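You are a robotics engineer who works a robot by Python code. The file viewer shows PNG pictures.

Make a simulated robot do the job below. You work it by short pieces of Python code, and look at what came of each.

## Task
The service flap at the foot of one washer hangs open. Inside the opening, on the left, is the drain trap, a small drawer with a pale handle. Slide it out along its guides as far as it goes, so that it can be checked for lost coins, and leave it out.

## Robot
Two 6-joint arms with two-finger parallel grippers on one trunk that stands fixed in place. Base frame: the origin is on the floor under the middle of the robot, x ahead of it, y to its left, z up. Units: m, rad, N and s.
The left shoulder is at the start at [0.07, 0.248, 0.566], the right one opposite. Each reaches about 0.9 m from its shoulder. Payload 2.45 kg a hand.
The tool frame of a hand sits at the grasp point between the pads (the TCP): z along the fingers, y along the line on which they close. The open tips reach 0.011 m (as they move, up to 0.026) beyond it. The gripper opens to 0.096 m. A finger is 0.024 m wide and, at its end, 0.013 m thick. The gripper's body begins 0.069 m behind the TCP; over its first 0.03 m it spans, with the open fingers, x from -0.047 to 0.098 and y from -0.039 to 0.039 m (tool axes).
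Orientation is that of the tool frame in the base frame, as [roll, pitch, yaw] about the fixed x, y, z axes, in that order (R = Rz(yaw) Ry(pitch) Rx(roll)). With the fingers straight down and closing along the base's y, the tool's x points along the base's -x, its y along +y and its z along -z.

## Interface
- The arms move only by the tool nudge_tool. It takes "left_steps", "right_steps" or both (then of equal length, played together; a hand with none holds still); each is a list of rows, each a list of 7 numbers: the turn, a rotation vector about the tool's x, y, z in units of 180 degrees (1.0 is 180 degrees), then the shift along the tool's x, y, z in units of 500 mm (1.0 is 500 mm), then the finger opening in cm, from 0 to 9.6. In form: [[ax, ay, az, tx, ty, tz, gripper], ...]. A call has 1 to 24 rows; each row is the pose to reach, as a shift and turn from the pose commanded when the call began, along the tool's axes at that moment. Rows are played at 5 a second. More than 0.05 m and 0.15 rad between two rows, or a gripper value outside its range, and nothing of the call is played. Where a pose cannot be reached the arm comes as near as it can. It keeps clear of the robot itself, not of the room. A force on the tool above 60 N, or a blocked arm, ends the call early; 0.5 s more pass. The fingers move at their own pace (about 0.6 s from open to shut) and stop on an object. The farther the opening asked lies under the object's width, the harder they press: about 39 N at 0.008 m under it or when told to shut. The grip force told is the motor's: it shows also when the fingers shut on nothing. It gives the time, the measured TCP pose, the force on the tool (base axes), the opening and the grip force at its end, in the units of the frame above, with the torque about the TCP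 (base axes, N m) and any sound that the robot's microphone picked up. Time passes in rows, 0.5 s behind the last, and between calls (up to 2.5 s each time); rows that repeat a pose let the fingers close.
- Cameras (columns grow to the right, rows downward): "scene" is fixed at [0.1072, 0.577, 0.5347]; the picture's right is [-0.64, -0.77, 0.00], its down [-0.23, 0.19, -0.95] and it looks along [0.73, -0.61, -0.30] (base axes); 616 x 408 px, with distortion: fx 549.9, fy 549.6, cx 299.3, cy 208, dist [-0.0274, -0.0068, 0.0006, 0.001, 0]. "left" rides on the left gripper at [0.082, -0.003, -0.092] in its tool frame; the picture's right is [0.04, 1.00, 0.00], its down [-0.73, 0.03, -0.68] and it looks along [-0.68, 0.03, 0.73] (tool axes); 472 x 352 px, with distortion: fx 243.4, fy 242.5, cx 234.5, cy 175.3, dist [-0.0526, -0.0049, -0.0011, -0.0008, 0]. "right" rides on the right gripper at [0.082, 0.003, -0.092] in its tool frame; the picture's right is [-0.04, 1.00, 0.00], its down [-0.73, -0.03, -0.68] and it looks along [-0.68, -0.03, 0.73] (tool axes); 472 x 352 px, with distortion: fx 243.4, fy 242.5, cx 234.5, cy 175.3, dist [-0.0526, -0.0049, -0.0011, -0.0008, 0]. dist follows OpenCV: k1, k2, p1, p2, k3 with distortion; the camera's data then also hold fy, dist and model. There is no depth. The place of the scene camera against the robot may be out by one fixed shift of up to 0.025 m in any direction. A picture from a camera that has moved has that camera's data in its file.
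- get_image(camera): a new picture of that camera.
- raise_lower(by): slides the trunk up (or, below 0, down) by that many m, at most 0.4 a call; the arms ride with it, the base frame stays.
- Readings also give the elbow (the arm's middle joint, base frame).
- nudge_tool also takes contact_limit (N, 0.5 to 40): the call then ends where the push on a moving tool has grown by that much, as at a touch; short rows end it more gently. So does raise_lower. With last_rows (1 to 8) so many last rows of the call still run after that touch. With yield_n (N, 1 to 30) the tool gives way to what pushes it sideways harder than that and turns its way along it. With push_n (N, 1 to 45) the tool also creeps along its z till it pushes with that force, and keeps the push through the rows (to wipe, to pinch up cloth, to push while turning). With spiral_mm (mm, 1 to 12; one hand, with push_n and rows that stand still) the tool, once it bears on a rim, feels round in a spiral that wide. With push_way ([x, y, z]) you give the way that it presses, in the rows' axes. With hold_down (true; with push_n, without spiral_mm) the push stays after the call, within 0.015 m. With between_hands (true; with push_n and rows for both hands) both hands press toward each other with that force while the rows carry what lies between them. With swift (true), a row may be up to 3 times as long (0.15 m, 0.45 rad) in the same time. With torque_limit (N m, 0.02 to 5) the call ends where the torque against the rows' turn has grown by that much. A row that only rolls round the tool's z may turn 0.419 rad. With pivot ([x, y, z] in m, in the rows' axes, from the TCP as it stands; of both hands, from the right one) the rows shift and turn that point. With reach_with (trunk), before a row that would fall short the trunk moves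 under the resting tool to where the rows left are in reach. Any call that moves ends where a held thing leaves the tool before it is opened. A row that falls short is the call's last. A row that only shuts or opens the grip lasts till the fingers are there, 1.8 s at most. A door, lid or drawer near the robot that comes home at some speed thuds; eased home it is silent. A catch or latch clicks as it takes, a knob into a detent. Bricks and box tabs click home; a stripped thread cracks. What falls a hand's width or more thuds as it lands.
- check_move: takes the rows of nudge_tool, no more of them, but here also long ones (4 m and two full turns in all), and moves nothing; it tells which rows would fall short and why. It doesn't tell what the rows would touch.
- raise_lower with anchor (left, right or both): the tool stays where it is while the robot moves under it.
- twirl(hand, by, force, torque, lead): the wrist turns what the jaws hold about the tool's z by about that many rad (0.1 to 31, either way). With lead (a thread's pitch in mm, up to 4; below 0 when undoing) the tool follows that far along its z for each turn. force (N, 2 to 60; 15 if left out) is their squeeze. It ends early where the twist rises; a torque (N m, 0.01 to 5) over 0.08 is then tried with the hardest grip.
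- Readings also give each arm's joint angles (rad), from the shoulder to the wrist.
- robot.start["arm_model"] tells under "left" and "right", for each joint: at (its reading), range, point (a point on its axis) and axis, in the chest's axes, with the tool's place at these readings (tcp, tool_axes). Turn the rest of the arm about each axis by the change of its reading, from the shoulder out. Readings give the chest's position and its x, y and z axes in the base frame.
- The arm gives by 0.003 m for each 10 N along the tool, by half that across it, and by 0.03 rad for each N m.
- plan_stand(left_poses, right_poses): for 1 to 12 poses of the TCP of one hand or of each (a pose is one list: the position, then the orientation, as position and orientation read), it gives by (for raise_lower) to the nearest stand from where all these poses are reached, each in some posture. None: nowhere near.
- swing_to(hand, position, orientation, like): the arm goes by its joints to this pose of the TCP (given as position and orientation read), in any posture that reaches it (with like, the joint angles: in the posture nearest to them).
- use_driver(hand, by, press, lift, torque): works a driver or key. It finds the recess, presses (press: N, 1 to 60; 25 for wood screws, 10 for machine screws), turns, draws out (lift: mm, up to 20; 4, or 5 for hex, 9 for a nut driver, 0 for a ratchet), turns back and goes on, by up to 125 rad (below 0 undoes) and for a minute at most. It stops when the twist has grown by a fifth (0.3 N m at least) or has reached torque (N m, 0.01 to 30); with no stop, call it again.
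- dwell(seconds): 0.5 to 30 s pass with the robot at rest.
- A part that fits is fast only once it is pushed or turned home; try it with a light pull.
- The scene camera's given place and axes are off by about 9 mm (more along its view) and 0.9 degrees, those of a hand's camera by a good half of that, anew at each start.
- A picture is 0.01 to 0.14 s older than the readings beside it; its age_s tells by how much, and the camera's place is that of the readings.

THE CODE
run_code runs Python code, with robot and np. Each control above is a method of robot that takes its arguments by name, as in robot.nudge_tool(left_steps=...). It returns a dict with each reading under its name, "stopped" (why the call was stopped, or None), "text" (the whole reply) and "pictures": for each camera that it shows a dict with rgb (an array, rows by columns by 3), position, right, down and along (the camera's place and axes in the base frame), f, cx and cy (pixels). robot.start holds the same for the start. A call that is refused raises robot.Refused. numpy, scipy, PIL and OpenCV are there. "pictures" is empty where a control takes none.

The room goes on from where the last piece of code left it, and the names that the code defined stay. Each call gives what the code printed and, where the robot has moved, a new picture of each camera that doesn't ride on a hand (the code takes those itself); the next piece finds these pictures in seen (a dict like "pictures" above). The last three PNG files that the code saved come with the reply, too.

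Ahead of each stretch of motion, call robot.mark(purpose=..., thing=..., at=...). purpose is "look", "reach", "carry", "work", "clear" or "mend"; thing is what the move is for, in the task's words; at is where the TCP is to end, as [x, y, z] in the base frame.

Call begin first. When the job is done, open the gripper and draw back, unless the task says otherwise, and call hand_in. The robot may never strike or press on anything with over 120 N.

Request:
begin()

```text
The code runs in /workdir/runs/start0.
t: 0.0
left_position: [0.4718, 0.4073, 0.3633]
left_orientation: [-3.139, 0.001, 3.141]
left_contact_force: [0.2, -0.1, 0.9]
left_wrist_torque: [-0.01, 0.01, 0.0]
left_finger_gap: 0.0958
left_finger_force: 0.0
left_joint angles: [2.548, 0.606, 0.0, 1.991, -0.876, -0.658, 0.389]
left_elbow: [0.2687, 0.4621, 0.8061]
right_position: [0.6244, -0.1067, 0.4029]
right_orientation: [3.141, -0.003, 3.141]
right_contact_force: [0.1, 0.0, -1.2]
right_wrist_torque: [0.0, 0.0, -0.02]
right_finger_gap: 0.0959
right_finger_force: 0.0
right_joint angles: [2.297, -0.309, 0.0, 1.381, 0.258, -0.906, 0.073]
right_elbow: [0.358, -0.1337, 0.7792]
trunk travel left (down, up): [-0.05, 0.79]
chest position: [0.0022, 0.001, 0.5644]
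chest axes: [[1.0, -0.0002, -0.0039], [0.0002, 1.0, -0.0015], [0.0039, 0.0015, 1.0]]
at 0 s; pictures: scene
```

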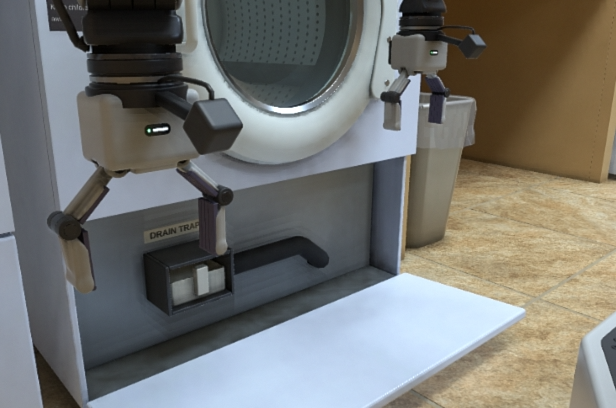

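```python
from PIL import Image
import pprint
print({k:v for k,v in robot.start.items() if k not in('pictures','text')})
P0={}
for c in ['scene','left','right']:
    r=robot.get_image(camera=c)
    p=r['pictures'][c]; P0[c]=p
    print(c,{k:v for k,v in p.items() if k!='rgb'})
    im=Image.fromarray(p['rgb']); im.resize((im.width*2,im.height*2),Image.LANCZOS).save(f'{c}0.png')
```

```text
{'stopped': None, 't': 0.0, 'left_position': [0.4718, 0.4073, 0.3633], 'left_orientation': [-3.139, 0.001, 3.141], 'left_contact_force': [0.2, -0.1, 0.9], 'left_wrist_torque': [-0.01, 0.01, 0.0], 'left_finger_gap': 0.0958, 'left_finger_force': 0.0, 'left_joint angles': [2.548, 0.606, 0.0, 1.991, -0.876, -0.658, 0.389], 'left_elbow': [0.2687, 0.4621, 0.8061], 'right_position': [0.6244, -0.1067, 0.4029], 'right_orientation': [3.141, -0.003, 3.141], 'right_contact_force': [0.1, 0.0, -1.2], 'right_wrist_torque': [0.0, 0.0, -0.02], 'right_finger_gap': 0.0959, 'right_finger_force': 0.0, 'right_joint angles': [2.297, -0.309, 0.0, 1.381, 0.258, -0.906, 0.073], 'right_elbow': [0.358, -0.1337, 0.7792], 'trunk travel left (down, up)': [-0.05, 0.79], 'chest position': [0.0022, 0.001, 0.5644], 'chest axes': [[1.0, -0.0002, -0.0039], [0.0002, 1.0, -0.0015], [0.0039, 0.0015, 1.0]], 'arm_model': {'left': {'at': [2.54853, 0.60493, 0.0, 1.99212, -0.87703, -0.65764, 0.38938], 'range': [[-1.15192, 2.96706], [-0.40143, 2.56563], [0.0, 0.0], [0.03491, 2.51327], [-2.86234, 2.86234], [-2.00713, 2.00713], [-3.00197, 3.00197]], 'point': [[0.0678, 0.175, 0.0008], [0.0678, 0.2474, 0.0009], [0.1193, 0.3114, 0.0781], [0.2653, 0.4607, 0.241], [0.3457, 0.4537, 0.1749], [0.4667, 0.4048, 0.0084], [0.4671, 0.4048, -0.0466]], 'axis': [[0.0, -1.0, -0.0015], [-0.8314, -0.0009, 0.5557], [0.0, 0.0, 0.0], [-0.316, 0.8232, -0.4716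], [-0.5718, 0.2314, 0.7871], [-0.38, -0.925, -0.0041], [-0.008, -0.0011, 1.0]], 'slides': [False, False, False, False, False, False, False], 'tcp': [0.4684, 0.405, -0.1982], 'tool_axes': [[-1.0, 0.0004, -0.008], [0.0004, 1.0, 0.0011], [0.008, 0.0011, -1.0]]}, 'right': {'at': [2.29668, -0.30857, 0.0, 1.38021, 0.25901, -0.906, 0.07295], 'range': [[-1.15192, 2.96706], [-0.40143, 2.56563], [0.0, 0.0], [0.03491, 2.51327], [-2.86234, 2.86234], [-2.00713, 2.00713], [-3.00197, 3.00197]], 'point': [[0.0678, -0.1768, 0.0002], [0.0678, -0.2491, 0.0001], [0.1478, -0.215, 0.0718], [0.3553, -0.1353, 0.2159], [0.4516, -0.1203, 0.1788], [0.6186, -0.1079, 0.0494], [0.619, -0.1078, -0.0056]], 'axis': [[0.0, -1.0, -0.0015], [0.6668, 0.0012, -0.7453], [0.0, 0.0, 0.0], [-0.2263, 0.9531, -0.201], [0.7892, 0.0585, -0.6113], [0.0726, -0.9974, -0.0017], [0.0069, 0.0022, -1.0]], 'slides': [False, False, False, False, False, False, False], 'tcp': [0.62, -0.1074, -0.1572], 'tool_axes': [[-1.0, 0.0003, -0.0069], [0.0003, 1.0, 0.0022], [0.0069, 0.0022, -1.0]]}}}
scene {'position': array([0.1072, 0.577 , 0.5347]), 'right': array([-0.6411, -0.7674,  0.    ]), 'down': array([-0.23  ,  0.1921, -0.954 ]), 'along': array([ 0.7322, -0.6117, -0.2997]), 'f': 549.9, 'cx': 299.3, 'cy': 208.0, 'fy': 549.6, 'dist': array([-0.0274, -0.0068,  0.0006,  0.001 ,  0.    ]), 'model': 'radial', 'age_s': 0.051}
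left {'position': array([0.3895, 0.4026, 0.4537]), 'right': array([-0.0391,  0.9992, -0.0026]), 'down': array([0.7336, 0.0304, 0.679 ]), 'along': array([ 0.6785,  0.0247, -0.7342]), 'f': 243.4, 'cx': 234.5, 'cy': 175.3, 'fy': 242.5, 'dist': array([-0.0526, -0.0049, -0.0011, -0.0008,  0.    ]), 'model': 'radial', 'age_s': 0.038}
right {'position': array([ 0.5407, -0.1023,  0.4971]), 'right': array([ 4.130e-02,  9.992e-01, -8.000e-04]), 'down': array([ 0.7345, -0.0299,  0.678 ]), 'along': array([ 0.6774, -0.0286, -0.7351]), 'f': 243.4, 'cx': 234.5, 'cy': 175.3, 'fy': 242.5, 'dist': array([-0.0526, -0.0049, -0.0011, -0.0008,  0.    ]), 'model': 'radial', 'age_s': 0.035}
at 0 s; pictures: scene0.png, left0.png, right0.png
```

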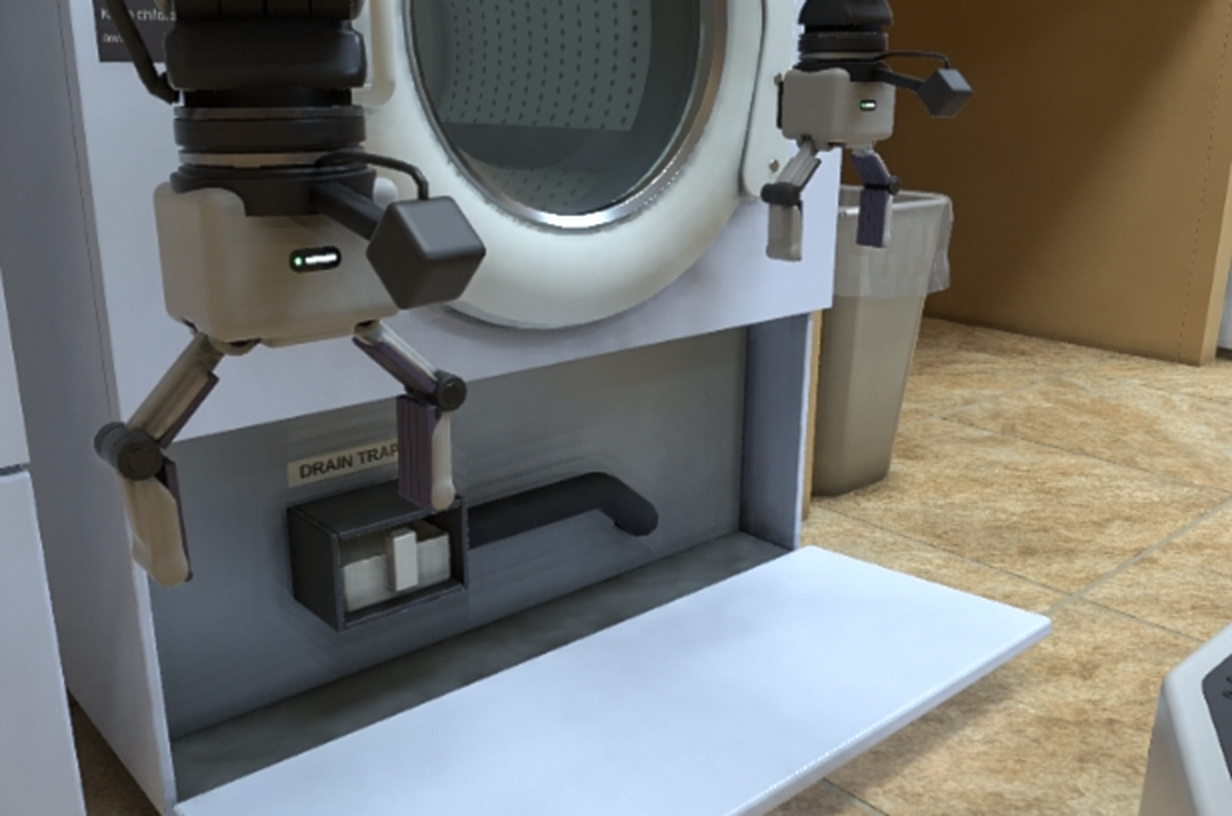

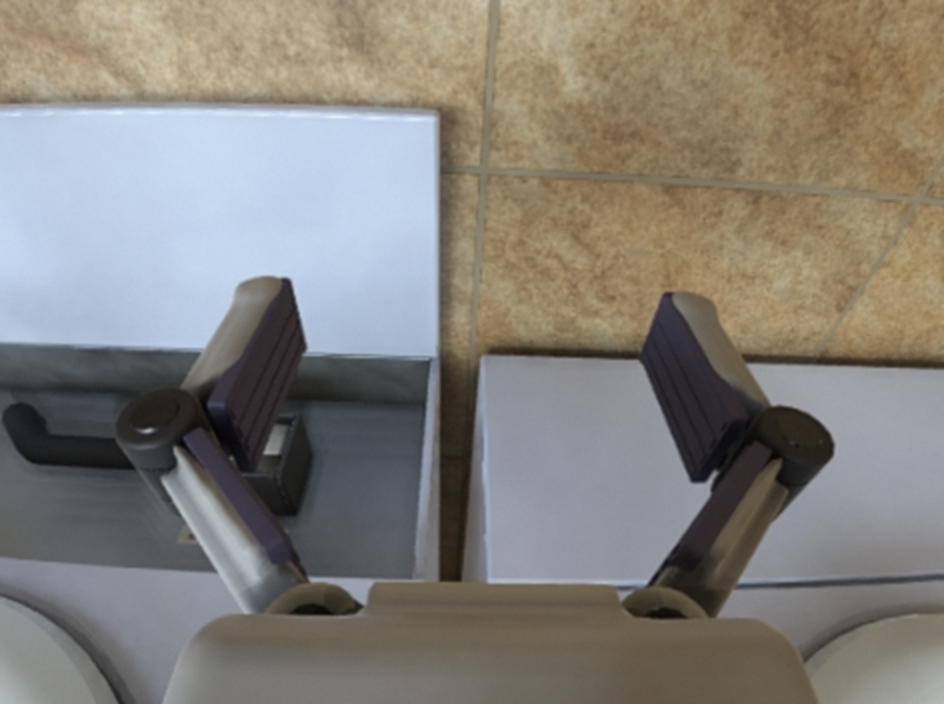

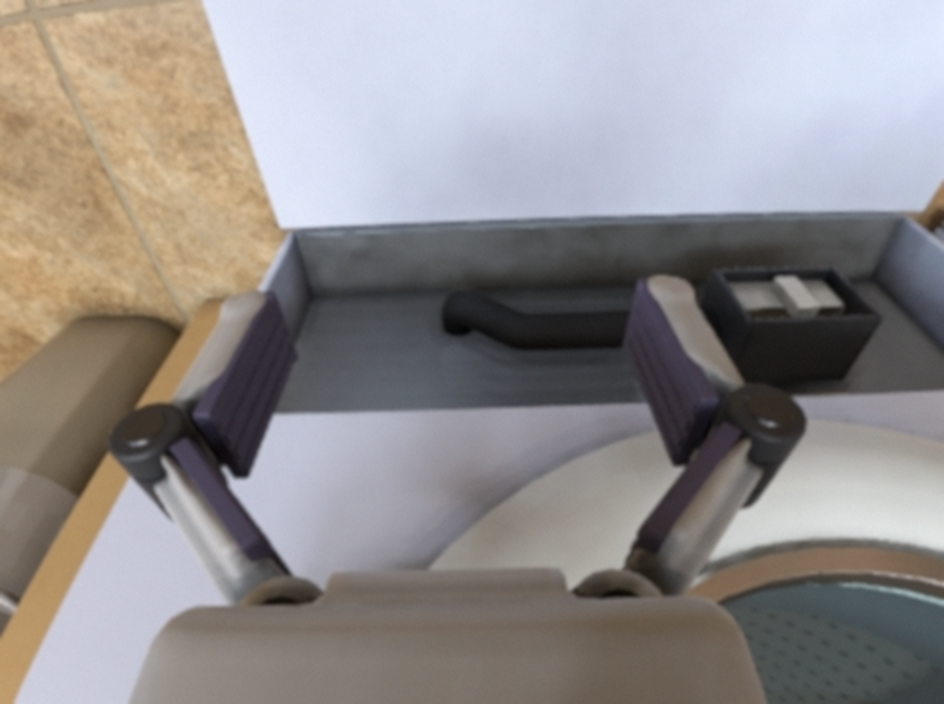

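```python
import cv2
from PIL import ImageDraw
def crop(p,x0,y0,x1,y1,s,name,gain=1.0,grid=10):
    a=np.clip((p['rgb']/255.)**(1/gain)*255,0,255).astype(np.uint8)
    im=Image.fromarray(a).crop((x0,y0,x1,y1)).resize(((x1-x0)*s,(y1-y0)*s),Image.BICUBIC)
    d=ImageDraw.Draw(im)
    for x in range((x0//grid+1)*grid,x1,grid):
        X=(x-x0+.5)*s; d.line([X,0,X,8],fill=(255,255,0)); d.text((X+2,8),str(x),fill=(255,255,0))
    for y in range((y0//grid+1)*grid,y1,grid):
        Y=(y-y0+.5)*s; d.line([0,Y,8,Y],fill=(255,255,0)); d.text((10,Y-4),str(y),fill=(255,255,0))
    im.save(name)
crop(P0['scene'],135,225,245,325,9,'a.png',1.4)
crop(P0['right'],340,120,450,200,9,'b.png',1.4)
crop(P0['left'],110,195,180,270,10,'c.png',1.4)
```

```text
at 0 s; pictures: a.png, b.png, c.png
```

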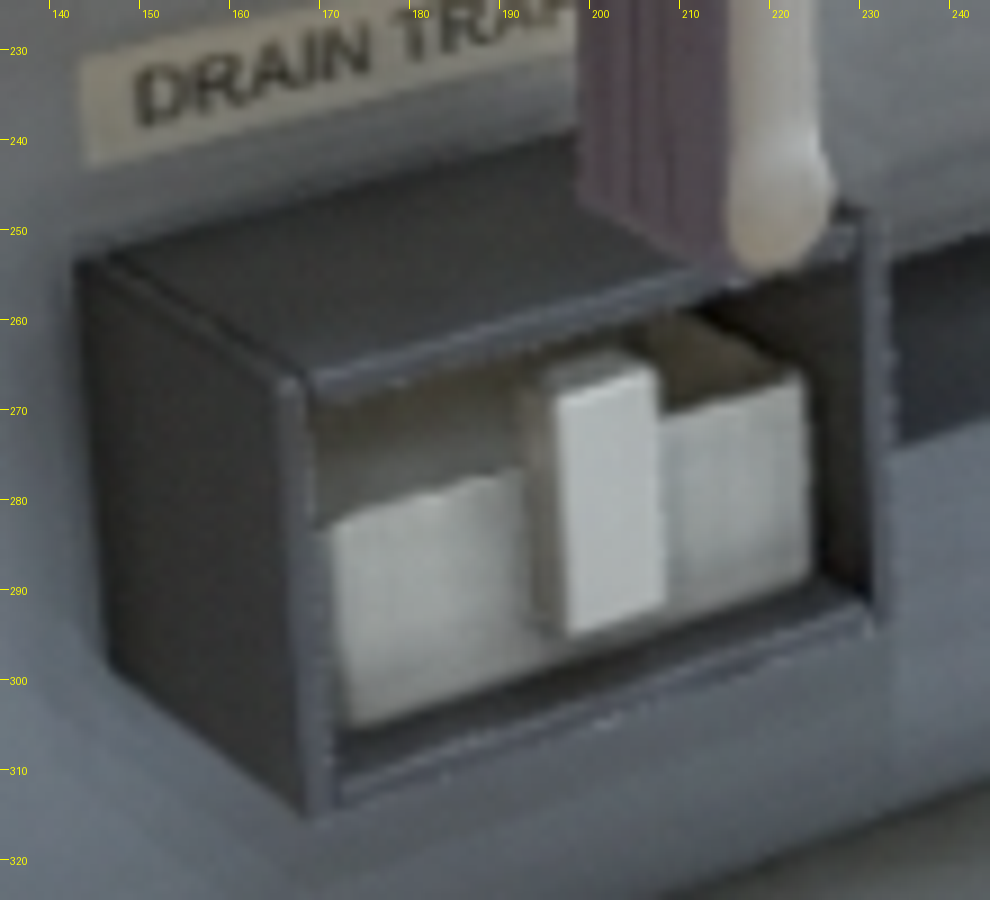

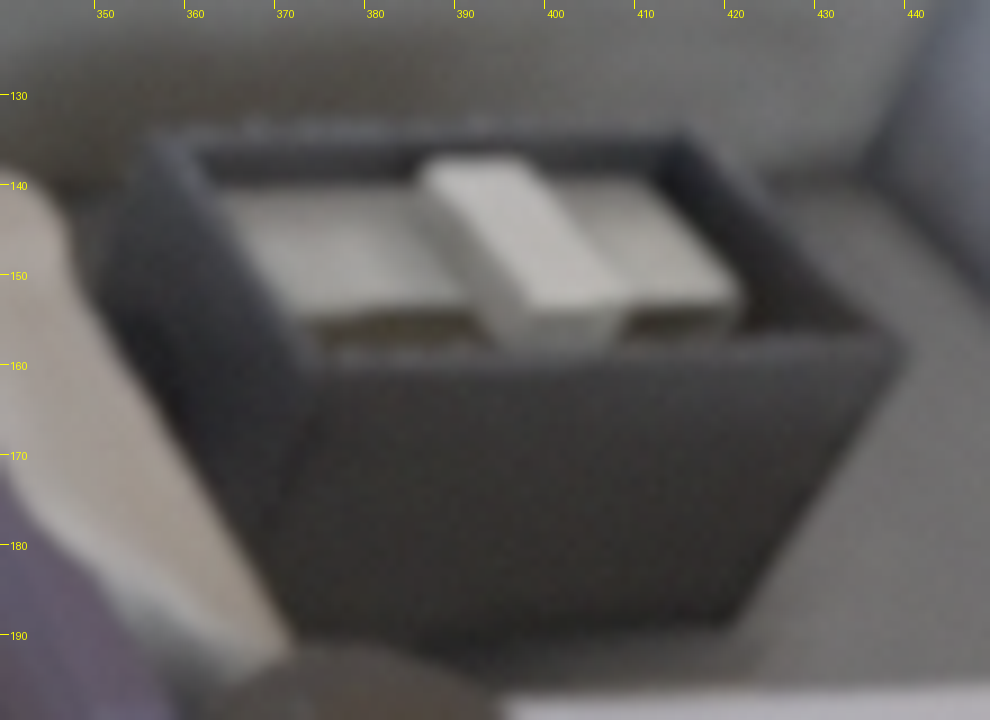

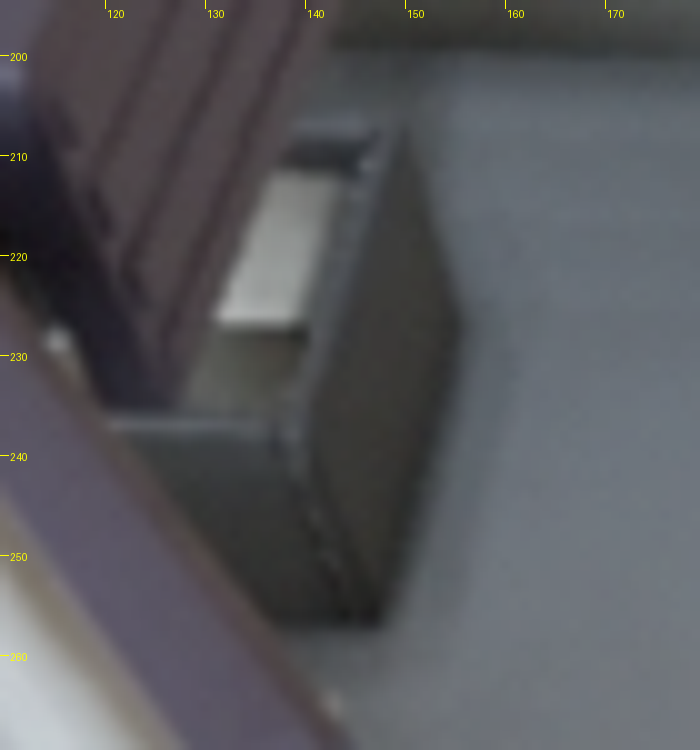

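```python
def ray(p,u,v):
    K=np.array([[p['f'],0,p['cx']],[0,p['fy'],p['cy']],[0,0,1]])
    n=cv2.undistortPoints(np.array([[[u,v]]],float),K,np.array(p['dist'],float))[0,0]
    d=n[0]*np.array(p['right'])+n[1]*np.array(p['down'])+np.array(p['along'])
    return np.array(p['position']),d/np.linalg.norm(d)
def tri(*obs):
    A=np.zeros((3,3));b=np.zeros(3);R=[ray(*o) for o in obs]
    for o,d in R:
        M=np.eye(3)-np.outer(d,d);A+=M;b+=M@o
    x=np.linalg.solve(A,b)
    return x.round(4),[round(float(np.linalg.norm(np.cross(x-o,d))),4) for o,d in R]
def proj(p,X):
    X=np.atleast_2d(X)-p['position']
    c=np.stack([X@p['right'],X@p['down'],X@p['along']],1)
    K=np.array([[p['f'],0,p['cx']],[0,p['fy'],p['cy']],[0,0,1]])
    return cv2.projectPoints(c,np.zeros(3),np.zeros(3),K,np.array(p['dist'],float))[0][:,0]
def plane(p,u,v,n,c):
    o,d=ray(p,u,v); n=np.array(n,float); return (o+d*(c-o@n)/(d@n)).round(4)
S,L,R=P0['scene'],P0['left'],P0['right']
print('housing front top left',tri((S,165.5,265.5),(R,440.5,158),(L,139.5,237.5)), tri((R,440.5,158),(L,139.5,237.5)))
print('housing front bot left',tri((S,168.5,315.5),(R,416,133.5),(L,150,206.5)), tri((R,416,133.5),(L,150,206.5)))
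print('housing back top left',tri((S,142.5,253),(R,421,189),(L,148,257.3)),tri((R,421,189),(L,148,257.3)))
print('housing back bot left',tri((S,146.5,299),(L,156,227)))
print('housing front top right',tri((S,233,247.5),(R,372.5,159)))
print('housing front bot right',tri((S,233.5,293.5),(R,356,134)))
print('handle TL',tri((S,196.3,268.8),(R,409.5,153)))
print('handle TR',tri((S,207.3,265.8),(R,398.5,153.5)))
print('handle BL',tri((S,197.7,295.3),(R,397.5,137)))
print('handle BR',tri((S,208.5,291.3),(R,386,137.3)))
print('drawer TL',tri((S,171,282.5),(R,422,152.5)))
print('drawer TR',tri((S,223.7,266),(R,371,154.5)))
print('flap hinge right',tri((S,404,273),(R,140,114.5)))
print('flap hinge left',tri((S,87,403.5),(R,461,106),(L,219,178)))
for uv in [(524.5,309),(370,407)]: print(plane(S,*uv,[0,0,1],0.1))
```

```text
housing front top left (array([0.8047, 0.2387, 0.1973]), [0.0161, 0.0104, 0.0063]) (array([0.7992, 0.2337, 0.1929]), [0.0026, 0.0026])
housing front bot left (array([0.8066, 0.2394, 0.1167]), [0.0142, 0.0084, 0.0065]) (array([0.801 , 0.2342, 0.1145]), [0.0016, 0.0016])
housing back top left (array([0.8808, 0.2405, 0.196 ]), [0.0148, 0.0099, 0.0066]) (array([0.8738, 0.2349, 0.1938]), [0.003, 0.003])
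housing back bot left (array([0.8743, 0.2451, 0.1256]), [0.0104, 0.0104])
housing front top right (array([0.8069, 0.1215, 0.1964]), [0.0133, 0.0133])
housing front bot right (array([0.8088, 0.123 , 0.1159]), [0.0117, 0.0117])
handle TL (array([0.8062, 0.1926, 0.1808]), [0.011, 0.011])
handle TR (array([0.8065, 0.1728, 0.1805]), [0.0107, 0.0107])
handle BL (array([0.8043, 0.1929, 0.1359]), [0.0118, 0.0118])
handle BR (array([0.8055, 0.1719, 0.1354]), [0.0125, 0.0125])
drawer TL (array([0.8187, 0.2309, 0.1644]), [0.0109, 0.0109])
drawer TR (array([0.8192, 0.1347, 0.1655]), [0.0109, 0.0109])
flap hinge right (array([ 0.7905, -0.3041,  0.0418]), [0.0121, 0.0121])
flap hinge left (array([0.7909, 0.3837, 0.035 ]), [0.0116, 0.0073, 0.0046])
[ 0.4965 -0.2379  0.1   ]
[0.4879 0.146  0.1   ]
at 0 s; pictures: none, as the robot has not moved
```

```python
from scipy.optimize import least_squares
from scipy.spatial.transform import Rotation as Rot
obs={'hFTL':dict(S=(165.5,265.5),R=(440.5,158),L=(139.5,237.5)),
'hFBL':dict(S=(168.5,315.5),R=(416,133.5),L=(150,206.5)),
'hBTL':dict(S=(142.5,253),R=(421,189),L=(148,257.3)),
'hBBL':dict(S=(146.5,299),L=(156,227)),
'hFTR':dict(S=(233,247.5),R=(372.5,159)),
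'hFBR':dict(S=(233.5,293.5),R=(356,134)),
'TL':dict(S=(196.3,268.8),R=(409.5,153)),
'TR':dict(S=(207.3,265.8),R=(398.5,153.5)),
'BL':dict(S=(197.7,295.3),R=(397.5,137)),
'BR':dict(S=(208.5,291.3),R=(386,137.3)),
'dTL':dict(S=(171,282.5),R=(422,152.5)),
'dTR':dict(S=(223.7,266),R=(371,154.5)),
'flapR':dict(S=(404,273),R=(140,114.5)),
'flapL':dict(S=(87,403.5),R=(461,106),L=(219,178))}
cams=dict(S=S,L=L,R=R)
def adj(p,x):
    q=dict(p);Rm=Rot.from_rotvec(x[3:]).as_matrix()
    q['position']=p['position']+x[:3]
    for k in('right','down','along'):q[k]=Rm@p[k]
    return q
names=list(obs)
X0=np.array([tri(*[(cams[c],*uv) for c,uv in obs[n].items()])[0] for n in names])
def res(x):
    C={c:adj(cams[c],x[6*i:6*i+6]) for i,c in enumerate('SLR')}
    X=x[18:].reshape(-1,3);r=[]
    for n,Xn in zip(names,X):
        for c,uv in obs[n].items(): r+=list((proj(C[c],Xn)[0]-uv)/0.7)
    r+=list(x[:3]/0.015)+list(x[3:6]/0.01)
    for i in(6,12): r+=list(x[i:i+3]/0.003)+list(x[i+3:i+6]/0.006)
    return np.array(r)
s=least_squares(res,np.r_[np.zeros(18),X0.ravel()])
print(s.cost,s.x[:18].reshape(3,6).round(4))
for n,Xn in zip(names,s.x[18:].reshape(-1,3)):print(n,Xn.round(4))
S2,L2,R2=[adj(cams[c],s.x[6*i:6*i+6]) for i,c in enumerate('SLR')]
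for z in(0.03,0.04,0.06):
    print(z,plane(S2,524.5,309,[0,0,1],z),plane(L2,219,55,[0,0,1],z))
print('panel bottom',plane(S2,416,154,[1,0,0],0.785),plane(S2,100,217,[1,0,0],0.785))
print('door bottom',plane(S2,275,164,[1,0,0],0.76),plane(S2,275,164,[1,0,0],0.74))

def pose_of(r,h='left'): return np.array(r[h+'_position']),Rot.from_euler('xyz',r[h+'_orientation'])
def Rt(a,yaw=0):
    a=np.radians(a)
    z=np.array([np.cos(a),0,-np.sin(a)]);y=np.array([0,1.,0]);x=np.cross(y,z)
    return Rot.from_euler('z',yaw,degrees=True)*Rot.from_matrix(np.stack([x,y,z],1))
def row(p0,R0,p,Rr,g): return list((R0.inv()*Rr).as_rotvec()/np.pi)+list(R0.inv().apply(np.array(p)-p0)/0.5)+[g]
p0,R0=pose_of(robot.start)
for a in(15,20,25):
    rows=[row(p0,R0,p,Rt(a),5) for p in([0.68,0.18,0.18],[0.79,0.18,0.16],[0.68,0.18,0.16],[0.6,0.18,0.16])]
    print(a,robot.check_move(left_steps=rows)['text'])
```

```text
10.523533361174897 [[-0.0045 -0.0074 -0.0133  0.0077 -0.0008 -0.0123]
 [ 0.0002  0.0002 -0.0014  0.0004  0.0029  0.0019]
 [-0.      0.0001  0.002   0.0011 -0.0008  0.002 ]]
hFTL [0.7991 0.2355 0.1938]
hFBL [0.8012 0.237  0.113 ]
hBTL [0.874  0.2371 0.1929]
hBBL [0.8928 0.2302 0.1026]
hFTR [0.798  0.1164 0.1921]
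hFBR [0.8006 0.1189 0.1111]
TL [0.797  0.187  0.1772]
TR [0.7973 0.1674 0.1768]
BL [0.7957 0.188  0.1323]
BR [0.797  0.1672 0.1315]
dTL [0.8093 0.2249 0.1614]
dTR [0.8101 0.1298 0.1614]
flapR [ 0.7935 -0.3199  0.0187]
flapL [0.7844 0.3803 0.0334]
0.03 [ 0.5262 -0.3409  0.03  ] [0.5112 0.3817 0.03  ]
0.04 [ 0.5175 -0.3223  0.04  ] [0.5083 0.3822 0.04  ]
0.06 [ 0.5003 -0.2853  0.06  ] [0.5026 0.3832 0.06  ]
panel bottom [ 0.785  -0.3261  0.2846] [0.785  0.3286 0.2956]
door bottom [0.76   0.0578 0.3279] [0.74   0.0734 0.3338]
15 left hand would fall short: row 1, 2, 3, 4 (row 1: joint 4 at its end (1 is at the shoulder); short by 0.23 m and 0.855 rad; another posture of the arm reaches the last pose; with reach_with the robot looks for a place from which the rows are in reach)
20 left hand would fall short: row 1, 2, 3, 4 (row 1: joint 4 at its end (1 is at the shoulder); short by 0.224 m and 0.768 rad; another posture of the arm reaches the last pose; with reach_with the robot looks for a place from which the rows are in reach)
25 left hand would fall short: row 1, 2, 3, 4 (row 1: joint 4 at its end (1 is at the shoulder); short by 0.217 m and 0.681 rad; another posture of the arm reaches the last pose; with reach_with the robot looks for a place from which the rows are in reach)
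at 0 s; pictures: scene
```

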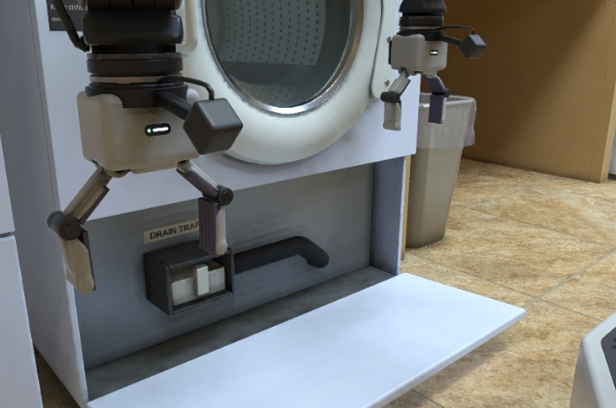

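```python
def mkfk(h):
    m=robot.start['arm_model'][h]
    at=np.array(m['at']);pt=np.array(m['point']);ax=np.array(m['axis'])
    cp=np.array(robot.start['chest position']);ca=np.array(robot.start['chest axes']).T
    def fk(q,dz=0,full=False):
        Rm=np.eye(3);t=np.zeros(3);pts=[]
        for i in range(7):
            pts.append(Rm@pt[i]+t)
            if i==2: continue
            Ri=Rot.from_rotvec(ax[i]/np.linalg.norm(ax[i])*(q[i]-at[i])).as_matrix()
            t=t+Rm@(pt[i]-Ri@pt[i]);Rm=Rm@Ri
        p=ca@(Rm@np.array(m['tcp'])+t)+cp+[0,0,dz]
        Rr=Rot.from_matrix(ca@Rm@np.array(m['tool_axes']).T)
        if full: return p,Rr,[ca@x+cp+[0,0,dz] for x in pts]
        return p,Rr
    return fk,np.array(m['range']),at
fk,rng,q0=mkfk('left')
print(fk(q0)[0],fk(q0)[1].as_euler('xyz'))
idx=[0,1,3,4,5,6]
def ik(p,Rr,qi,fk=fk,dz=0):
    def f(x):
        q=np.zeros(7);q[idx]=x;a,b=fk(q,dz)
        return np.r_[a-p,0.3*(b*Rr.inv()).as_rotvec()]
    s=least_squares(f,np.clip(np.array(qi)[idx],rng[idx,0]+1e-4,rng[idx,1]-1e-4),bounds=(rng[idx,0],rng[idx,1]))
    q=np.zeros(7);q[idx]=s.x
    return q,np.linalg.norm(s.fun)
rs=np.random.default_rng(0)
def allik(p,Rr,fk=fk,dz=0):
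    out=[]
    for k in range(25):
        q,e=ik(np.array(p),Rr,rs.uniform(rng[:,0],rng[:,1]+1e-9),fk,dz)
        if e<1e-4 and not any(np.abs(q-o).max()<0.02 for o in out): out.append(q)
    return out
for a in(15,25):
  for p in([0.68,0.177,0.18],[0.785,0.177,0.16],[0.66,0.177,0.16]):
    print(a,p)
    for q in allik(p,Rt(a)): print('   ',q.round(2),fk(q,full=True)[2][3].round(2))
```

```text
[0.46990802 0.40560902 0.36376574] [-3.14119229  0.00410038  3.14099734]
15 [0.68, 0.177, 0.18]
    [ 1.6  -0.18  0.    1.57  0.18  1.28 -0.  ] [0.44 0.18 0.54]
15 [0.785, 0.177, 0.16]
    [ 1.44 -0.13  0.    1.04  0.16  0.91 -0.08] [0.44 0.2  0.49]
15 [0.66, 0.177, 0.16]
    [ 1.55 -0.18  0.    1.58  0.18  1.34  0.  ] [0.44 0.18 0.53]
25 [0.68, 0.177, 0.18]
    [ 1.68 -0.18  0.    1.61  0.18  1.06  0.01] [0.44 0.18 0.58]
25 [0.785, 0.177, 0.16]
    [ 1.53 -0.13  0.    1.09  0.19  0.71 -0.09] [0.44 0.2  0.52]
25 [0.66, 0.177, 0.16]
    [ 1.64 -0.19  0.    1.63  0.18  1.13  0.01] [0.44 0.18 0.56]
at 0 s; pictures: none, as the robot has not moved
```

```python
A=18
pre=np.array([0.69,0.177,0.185])
qg,e=ik(pre,Rt(A),[1.68,-.18,0,1.61,.18,1.06,0]);print(qg.round(3),e)
for s_ in np.linspace(0,1,11):
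    q=q0+(qg-q0)*s_;p,Rr,pts=fk(q,full=True)
    print(round(s_,1),p.round(3),'z',Rr.apply([0,0,1]).round(2),'cam',(p+Rr.apply([.082,0,-.092])).round(3),'elbow',pts[3].round(2),'wrist',pts[5].round(2))
print(Rt(A).as_euler('xyz'))
print(robot.plan_stand(left_poses=[list(p)+list(Rt(A).as_euler('xyz')) for p in(pre,[0.79,0.177,0.16],[0.68,0.177,0.16],[0.6,0.177,0.19])])['text'])
```

```text
[ 1.634e+00 -1.750e-01  0.000e+00  1.564e+00  1.760e-01  1.187e+00
 -1.000e-03] 4.3575621527164705e-13
0.0 [0.47  0.406 0.364] z [ 0. -0. -1.] cam [0.388 0.406 0.455] elbow [0.27 0.46 0.8 ] wrist [0.47 0.41 0.57]
0.1 [0.506 0.385 0.344] z [ 0.1  -0.04 -0.99] cam [0.415 0.387 0.427] elbow [0.3  0.44 0.8 ] wrist [0.49 0.39 0.55]
0.2 [0.543 0.365 0.323] z [ 0.21 -0.07 -0.98] cam [0.444 0.368 0.396] elbow [0.33 0.41 0.78] wrist [0.5  0.38 0.52]
0.3 [0.579 0.346 0.302] z [ 0.32 -0.08 -0.94] cam [0.472 0.348 0.363] elbow [0.36 0.38 0.77] wrist [0.51 0.36 0.5 ]
0.4 [0.613 0.326 0.282] z [ 0.43 -0.08 -0.9 ] cam [0.499 0.328 0.329] elbow [0.38 0.36 0.75] wrist [0.52 0.34 0.47]
0.5 [0.643 0.305 0.262] z [ 0.55 -0.08 -0.83] cam [0.524 0.306 0.294] elbow [0.4  0.33 0.72] wrist [0.53 0.32 0.43]
0.6 [0.668 0.283 0.243] z [ 0.65 -0.07 -0.75] cam [0.546 0.284 0.259] elbow [0.42 0.3  0.69] wrist [0.53 0.3  0.4 ]
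0.7 [0.686 0.259 0.226] z [ 0.75 -0.05 -0.66] cam [0.563 0.259 0.225] elbow [0.43 0.27 0.66] wrist [0.53 0.27 0.36]
0.8 [0.696 0.233 0.21 ] z [ 0.83 -0.04 -0.55] cam [0.574 0.233 0.193] elbow [0.44 0.24 0.63] wrist [0.52 0.24 0.32]
0.9 [0.698 0.206 0.197] z [ 0.9  -0.02 -0.43] cam [0.579 0.206 0.163] elbow [0.44 0.21 0.59] wrist [0.51 0.21 0.29]
1.0 [0.69  0.177 0.185] z [ 0.95  0.   -0.31] cam [0.577 0.177 0.135] elbow [0.44 0.18 0.56] wrist [0.49 0.18 0.25]
[3.14159265 1.25663706 3.14159265]
by: 0.0
at 0 s; pictures: scene
```

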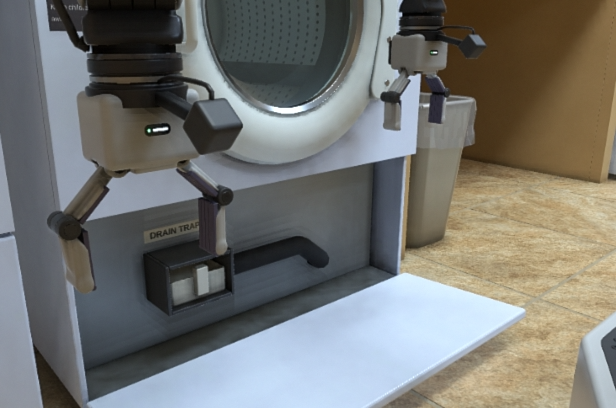

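```python
robot.mark(purpose='reach',thing='drain trap handle',at=[float(x) for x in pre])
r=robot.swing_to(hand='left',position=[float(x) for x in pre],orientation=[float(x) for x in Rt(A).as_euler('xyz')],like=[float(x) for x in qg])
print(r['text'])
L1=robot.get_image(camera='left')['pictures']['left']
im=Image.fromarray(L1['rgb']); im.resize((im.width*2,im.height*2),Image.LANCZOS).save('a.png')
print({k:v for k,v in L1.items() if k!='rgb'})
print(proj(L1,s.x[18:].reshape(-1,3)).round(1))
```

```text
t: 3.1
left_position: [0.6903, 0.1767, 0.1843]
left_orientation: [3.134, 1.253, 3.132]
left_contact_force: [-0.5, -0.6, 1.0]
left_wrist_torque: [0.0, -0.03, -0.01]
left_finger_gap: 0.0958
left_finger_force: 0.1
left_joint angles: [1.641, -0.176, 0.0, 1.574, 0.176, 1.19, -0.002]
left_elbow: [0.4424, 0.1845, 0.5605]
right_position: [0.6234, -0.1067, 0.4037]
right_orientation: [-3.141, -0.003, 3.141]
right_contact_force: [0.5, 0.3, -0.5]
right_wrist_torque: [0.0, 0.01, -0.03]
right_finger_gap: 0.0959
right_finger_force: 0.1
right_joint angles: [2.299, -0.309, 0.0, 1.381, 0.258, -0.908, 0.073]
right_elbow: [0.357, -0.1318, 0.7828]
trunk travel left (down, up): [-0.05, 0.79]
chest position: [0.0024, 0.0, 0.5654]
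chest axes: [[1.0, -0.0001, -0.0045], [0.0001, 1.0, -0.0002], [0.0045, 0.0002, 1.0]]
{'position': array([0.5765, 0.1723, 0.1365]), 'right': array([-0.0127,  0.9992, -0.0373]), 'down': array([-0.4169,  0.0287,  0.9085]), 'along': array([0.9089, 0.0271, 0.4161]), 'f': 243.4, 'cx': 234.5, 'cy': 175.3, 'fy': 242.5, 'dist': array([-0.0526, -0.0049, -0.0011, -0.0008,  0.    ]), 'model': 'radial', 'age_s': 0.029}
[[ 296.3  134.1]
 [ 310.4   38.5]
 [ 282.7  117.4]
 [ 282.2   36.1]
 [ 168.5  128.3]
 [ 165.9   29.4]
 [ 246.   114.8]
 [ 224.2  113.5]
 [ 250.3   60.5]
 [ 225.1   58.4]
 [ 287.1   96.7]
 [ 183.9   92.7]
 [1133.9  559.3]
 [ 495.6  -43. ]]
at 3 s; pictures: scene, a.png
```

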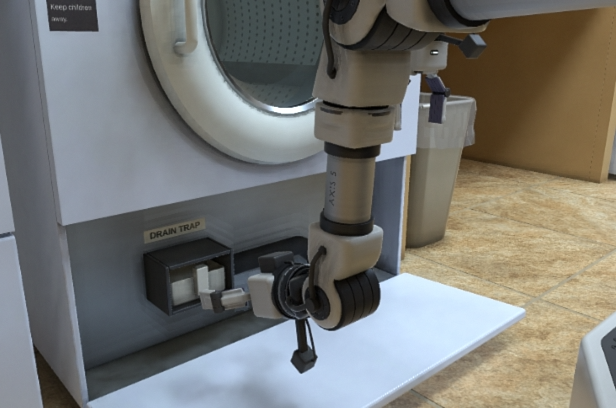

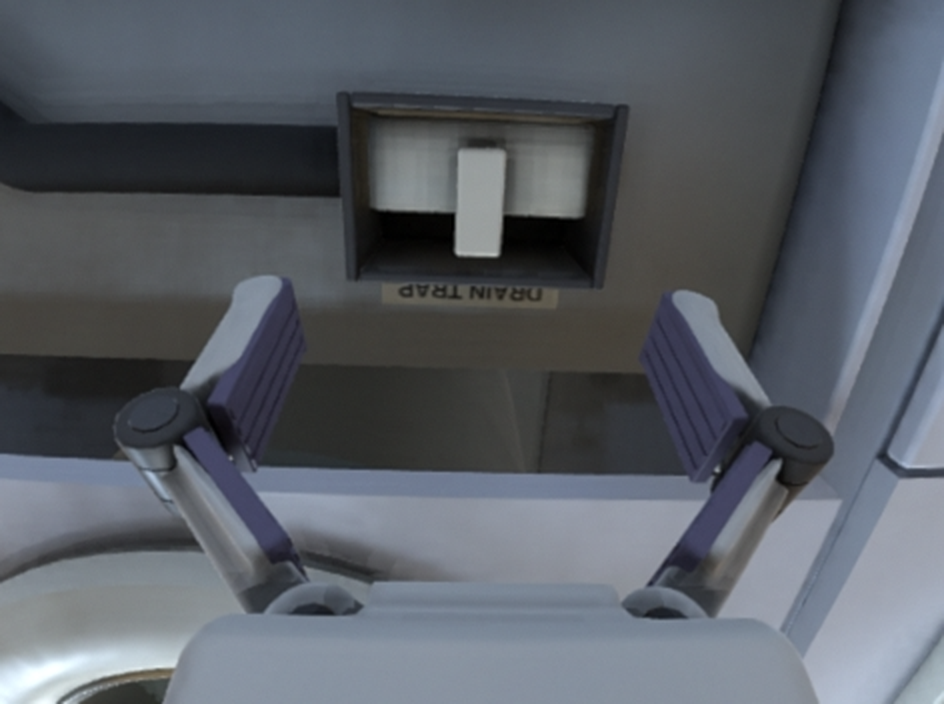

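```python
crop(L1,160,35,325,155,7,'a.png',1.4)
S1=seen['scene']
crop(S1,135,225,265,325,8,'b.png',1.4)
```

```text
at 3 s; pictures: a.png, b.png
```

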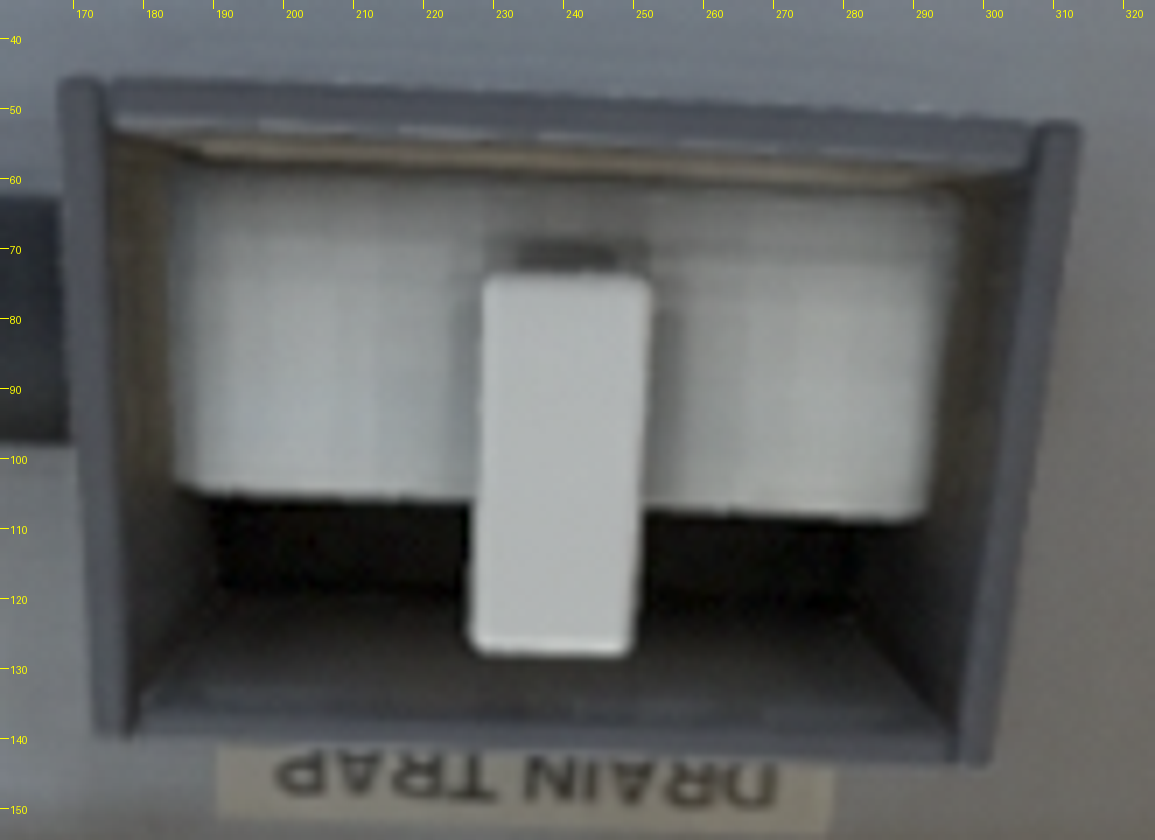

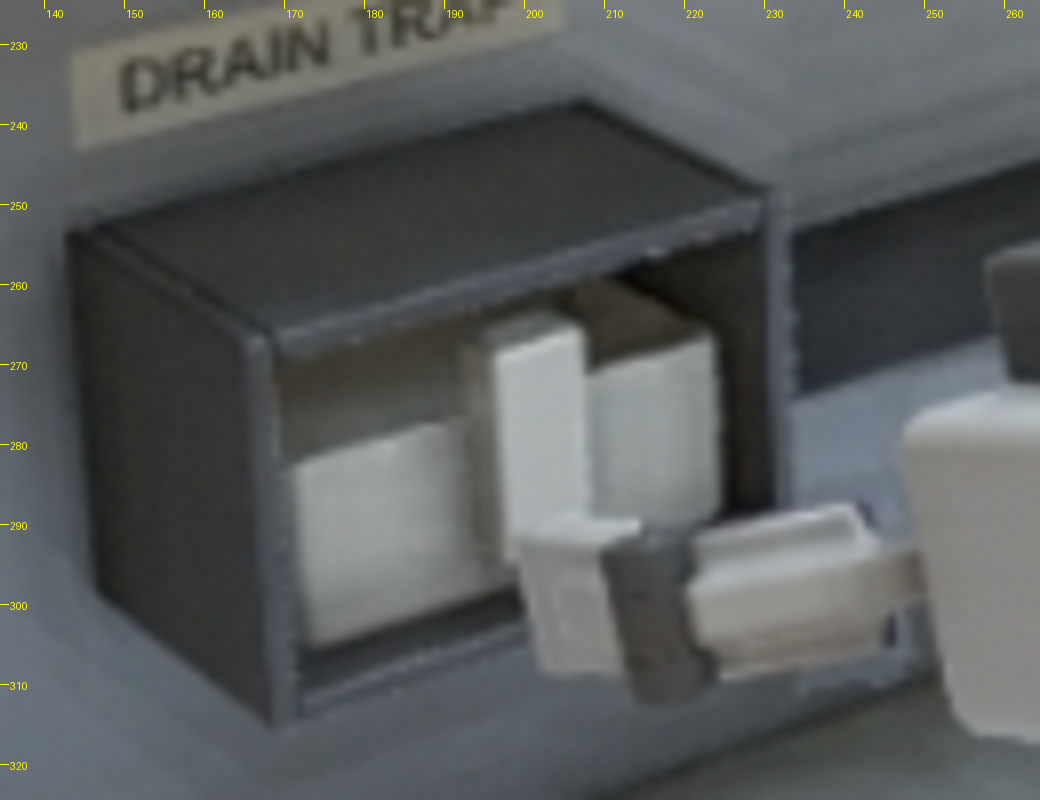

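```python
obs.pop('hBBL',None)
for n,uv in dict(hFTL=(301,143.8),hFBL=(314,52),hFTR=(173,139.8),hFBR=(168,45.5),TL=(249.8,128.3),TR=(226.5,128),BL=(252.7,74.2),BR=(228.6,73.5),dTL=(291.7,109),dTR=(184.7,104.7)).items(): obs[n]['M']=uv
obs['hFTR']['S']=(233,247.8)
obs['labL']=dict(S=(144,243.2),M=(278.7,154))
def adjc(p,x):
    B=np.stack([p['right'],p['down'],p['along']],1)
    return adj(p,np.r_[B@x[:3],B@x[3:]])
cams['M']=L1
names=list(obs)
X0=np.array([tri(*[(cams[c],*uv) for c,uv in obs[n].items()])[0] for n in names])
def camset(x): return dict(S=adj(S,x[:6]),L=adj(adjc(L,x[6:12]),x[18:24]),R=adjc(R,x[12:18]),M=adjc(L1,x[6:12]))
def res(x):
    C=camset(x);X=x[24:].reshape(-1,3);r=[]
    for n,Xn in zip(names,X):
        for c,uv in obs[n].items(): r+=list((proj(C[c],Xn)[0]-uv)/0.7)
    r+=list(x[:3]/0.015)+list(x[3:6]/0.01)
    for i in(6,12): r+=list(x[i:i+3]/0.003)+list(x[i+3:i+6]/0.006)
    r+=list(x[18:21]/0.001)+list(x[21:24]/0.003)
    return np.array(r)
s=least_squares(res,np.r_[np.zeros(24),X0.ravel()],loss='soft_l1',f_scale=2)
print(s.cost,s.x[:24].reshape(4,6).round(4))
XX=dict(zip(names,s.x[24:].reshape(-1,3)))
C=camset(s.x)
for n in names:print(n,XX[n].round(4),{c:(proj(C[c],XX[n])[0]-uv).round(1).tolist() for c,uv in obs[n].items()})
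crop(L1,95,125,175,245,7,'a.png',1.2);crop(L1,305,125,385,245,7,'b.png',1.2)
```

```text
41.51731763193712 [[-0.0037 -0.0128 -0.015   0.0064 -0.0064 -0.0128]
 [-0.0025 -0.0013 -0.0002  0.0025  0.0001  0.0002]
 [ 0.003   0.0001 -0.0047  0.0011  0.0073 -0.0007]
 [ 0.0002  0.      0.0001 -0.0004 -0.0009  0.0003]]
hFTL [0.7907 0.2358 0.1993] {'S': [-0.2, 2.6], 'R': [-0.0, 0.4], 'L': [0.1, 0.1], 'M': [-0.5, 0.6]}
hFBL [0.7922 0.2363 0.1219] {'S': [0.3, -0.0], 'R': [-0.3, -0.1], 'L': [0.3, 0.2], 'M': [0.1, 0.1]}
hBTL [0.8635 0.2365 0.2006] {'S': [0.1, 0.4], 'R': [0.2, 0.4], 'L': [-0.1, 0.0]}
hFTR [0.7899 0.1187 0.1988] {'S': [-0.5, 1.0], 'R': [0.6, 0.7], 'M': [-0.7, 0.1]}
hFBR [0.7909 0.1199 0.1217] {'S': [0.3, -0.5], 'R': [0.2, 0.0], 'M': [0.1, -0.2]}
TL [0.7879 0.1875 0.1853] {'S': [-0.5, -0.1], 'R': [0.2, -0.4], 'M': [-0.3, -0.1]}
TR [0.7878 0.1675 0.1856] {'S': [-0.1, -0.8], 'R': [-0.0, -0.5], 'M': [0.1, -0.2]}
BL [0.7869 0.1876 0.1409] {'S': [0.3, 0.2], 'R': [-0.3, 0.3], 'M': [0.3, 0.1]}
BR [0.7877 0.1679 0.141 ] {'S': [0.3, 0.2], 'R': [0.6, 0.6], 'M': [-0.1, -0.1]}
dTL [0.8001 0.2253 0.1693] {'S': [-0.7, 0.3], 'R': [0.2, -0.4], 'M': [-0.5, 0.2]}
dTR [0.8013 0.1297 0.1692] {'S': [0.0, -0.2], 'R': [-1.0, -0.6], 'M': [0.5, 0.2]}
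flapR [ 0.7833 -0.3087  0.0317] {'S': [-0.2, -0.0], 'R': [-0.1, -0.1]}
flapL [0.7748 0.3774 0.0447] {'S': [-0.4, -0.1], 'R': [-0.1, -0.4], 'L': [-0.4, -0.0]}
labL [0.8552 0.2325 0.2302] {'S': [1.6, -7.0], 'M': [1.7, -1.1]}
at 3 s; pictures: a.png, b.png
```

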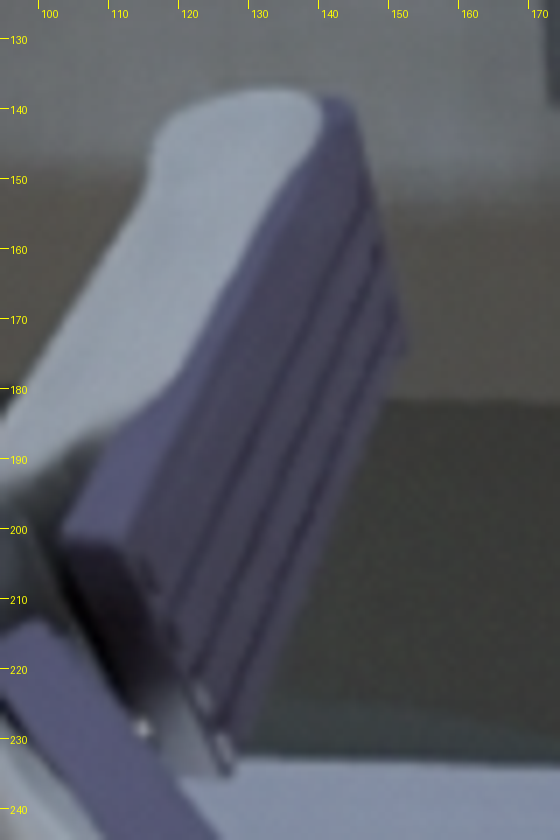

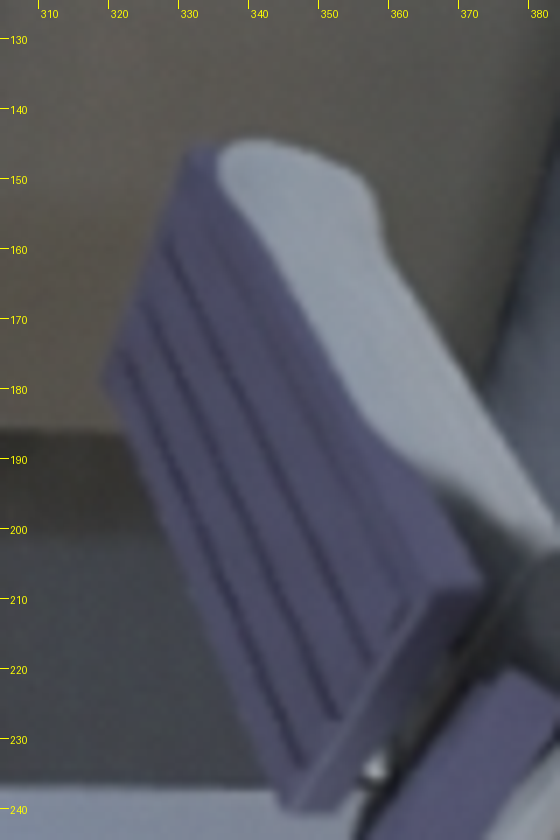

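```python
from scipy.spatial.transform import Slerp
pc,Rc=pose_of(r)
for uv,sy in(((145,139),-1),((153,175),-1),((331.5,145),1),((318.7,178.5),1)):
    n=Rc.apply([0,1,0]); X=plane(C['M'],*uv,n,n@pc+sy*0.048); print(Rc.inv().apply(X-pc).round(4))
cmd_p,cmd_R=pre.copy(),Rt(A)
G=np.array([0.772,0.1775,0.1665]);RG=Rt(10)
N=10;sl=Slerp([0,1],Rot.concatenate([cmd_R,RG]))
rows=[]
for i in range(1,N+1):
    t=i/N;u=min(1,t/0.7);u=u*(2-u)
    p=np.array([cmd_p[0]+(G[0]-cmd_p[0])*t,*(cmd_p[1:]+(G[1:]-cmd_p[1:])*u)])
    rows.append(row(cmd_p,cmd_R,p,sl(u),max(4.4,9.6-5.2*i/4)))
robot.mark(purpose='reach',thing='drain trap handle',at=G.tolist())
r=robot.nudge_tool(left_steps=rows,contact_limit=6)
print(r['text'])
L3=robot.get_image(camera='left')['pictures']['left']
im=Image.fromarray(L3['rgb']); im.resize((im.width*2,im.height*2),Image.LANCZOS).save('a.png')
```

```text
[ 0.0132 -0.048   0.0067]
[-0.0098 -0.048   0.0055]
[0.0088 0.048  0.0133]
[-0.0162  0.048   0.0134]
t: 6.9
left_position: [0.7706, 0.1779, 0.1657]
left_orientation: [3.131, 1.394, 3.13]
left_contact_force: [-0.5, -0.7, -0.1]
left_wrist_torque: [0.0, -0.03, 0.05]
left_finger_gap: 0.0441
left_finger_force: 0.1
left_joint angles: [1.443, -0.131, 0.0, 1.105, 0.15, 1.066, -0.07]
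left_elbow: [0.4353, 0.2, 0.488]
right_position: [0.6234, -0.1066, 0.4036]
right_orientation: [-3.141, -0.003, 3.141]
right_contact_force: [0.1, -0.4, 0.0]
right_wrist_torque: [-0.01, -0.01, 0.04]
right_finger_gap: 0.0959
right_finger_force: 0.0
right_joint angles: [2.299, -0.309, 0.0, 1.382, 0.258, -0.908, 0.073]
right_elbow: [0.357, -0.1318, 0.7828]
left joints allow a turn about the tool's z of: [2.793, -2.967]
trunk travel left (down, up): [-0.05, 0.79]
chest position: [0.0026, 0.0001, 0.5654]
chest axes: [[1.0, 0.0, -0.0048], [0.0, 1.0, -0.0003], [0.0048, 0.0003, 1.0]]
at 7 s; pictures: scene, a.png
```

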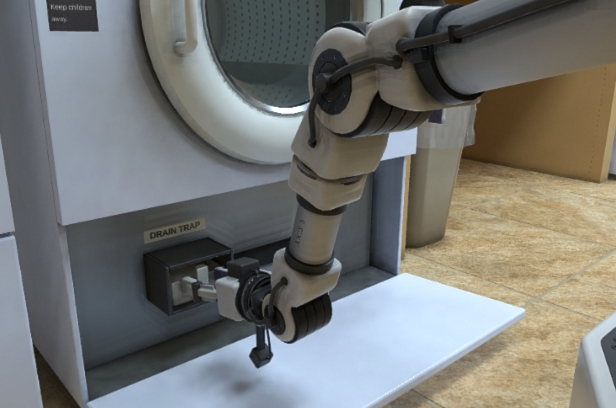

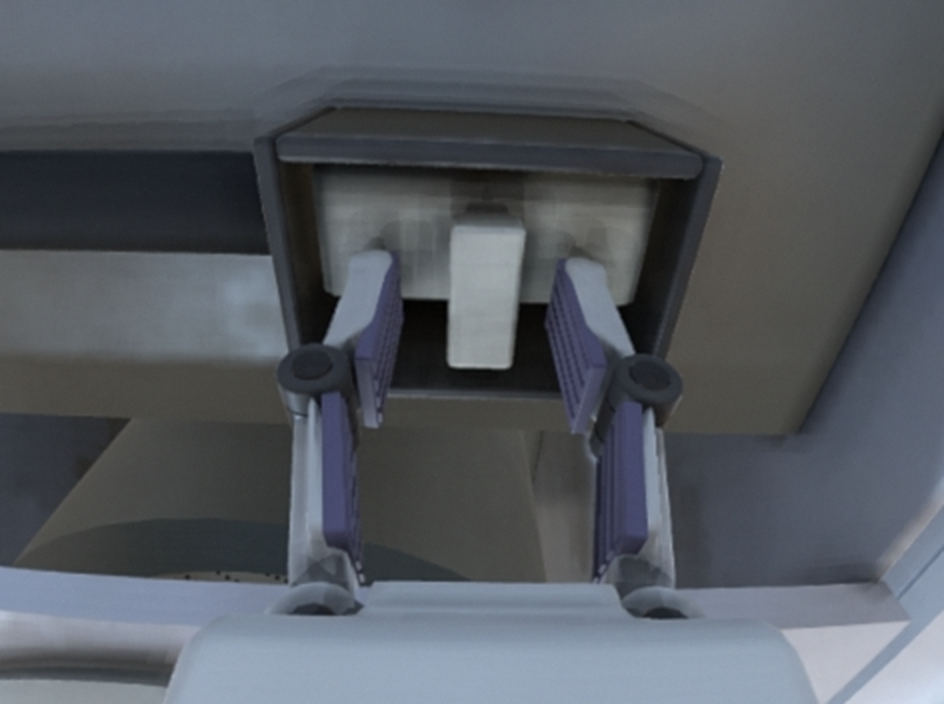

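```python
crop(L3,150,75,330,220,6,'a.png',1.3)
crop(seen['scene'],150,245,240,320,11,'b.png',1.3)
N3=adjc(L3,s.x[6:12])
for n in ['TL','TR','BL','BR','dTL','dTR','hFBL','hFBR']: print(n,proj(N3,XX[n]).round(1))
```

```text
TL [[254. 188.]]
TR [[220.7 187.7]]
BL [[261.3 117.5]]
BR [[222.1 115.8]]
dTL [[315.4 156.9]]
dTR [[159.7 151.4]]
hFBL [[361.5  81. ]]
hFBR [[121.6  71.8]]
at 7 s; pictures: a.png, b.png
```

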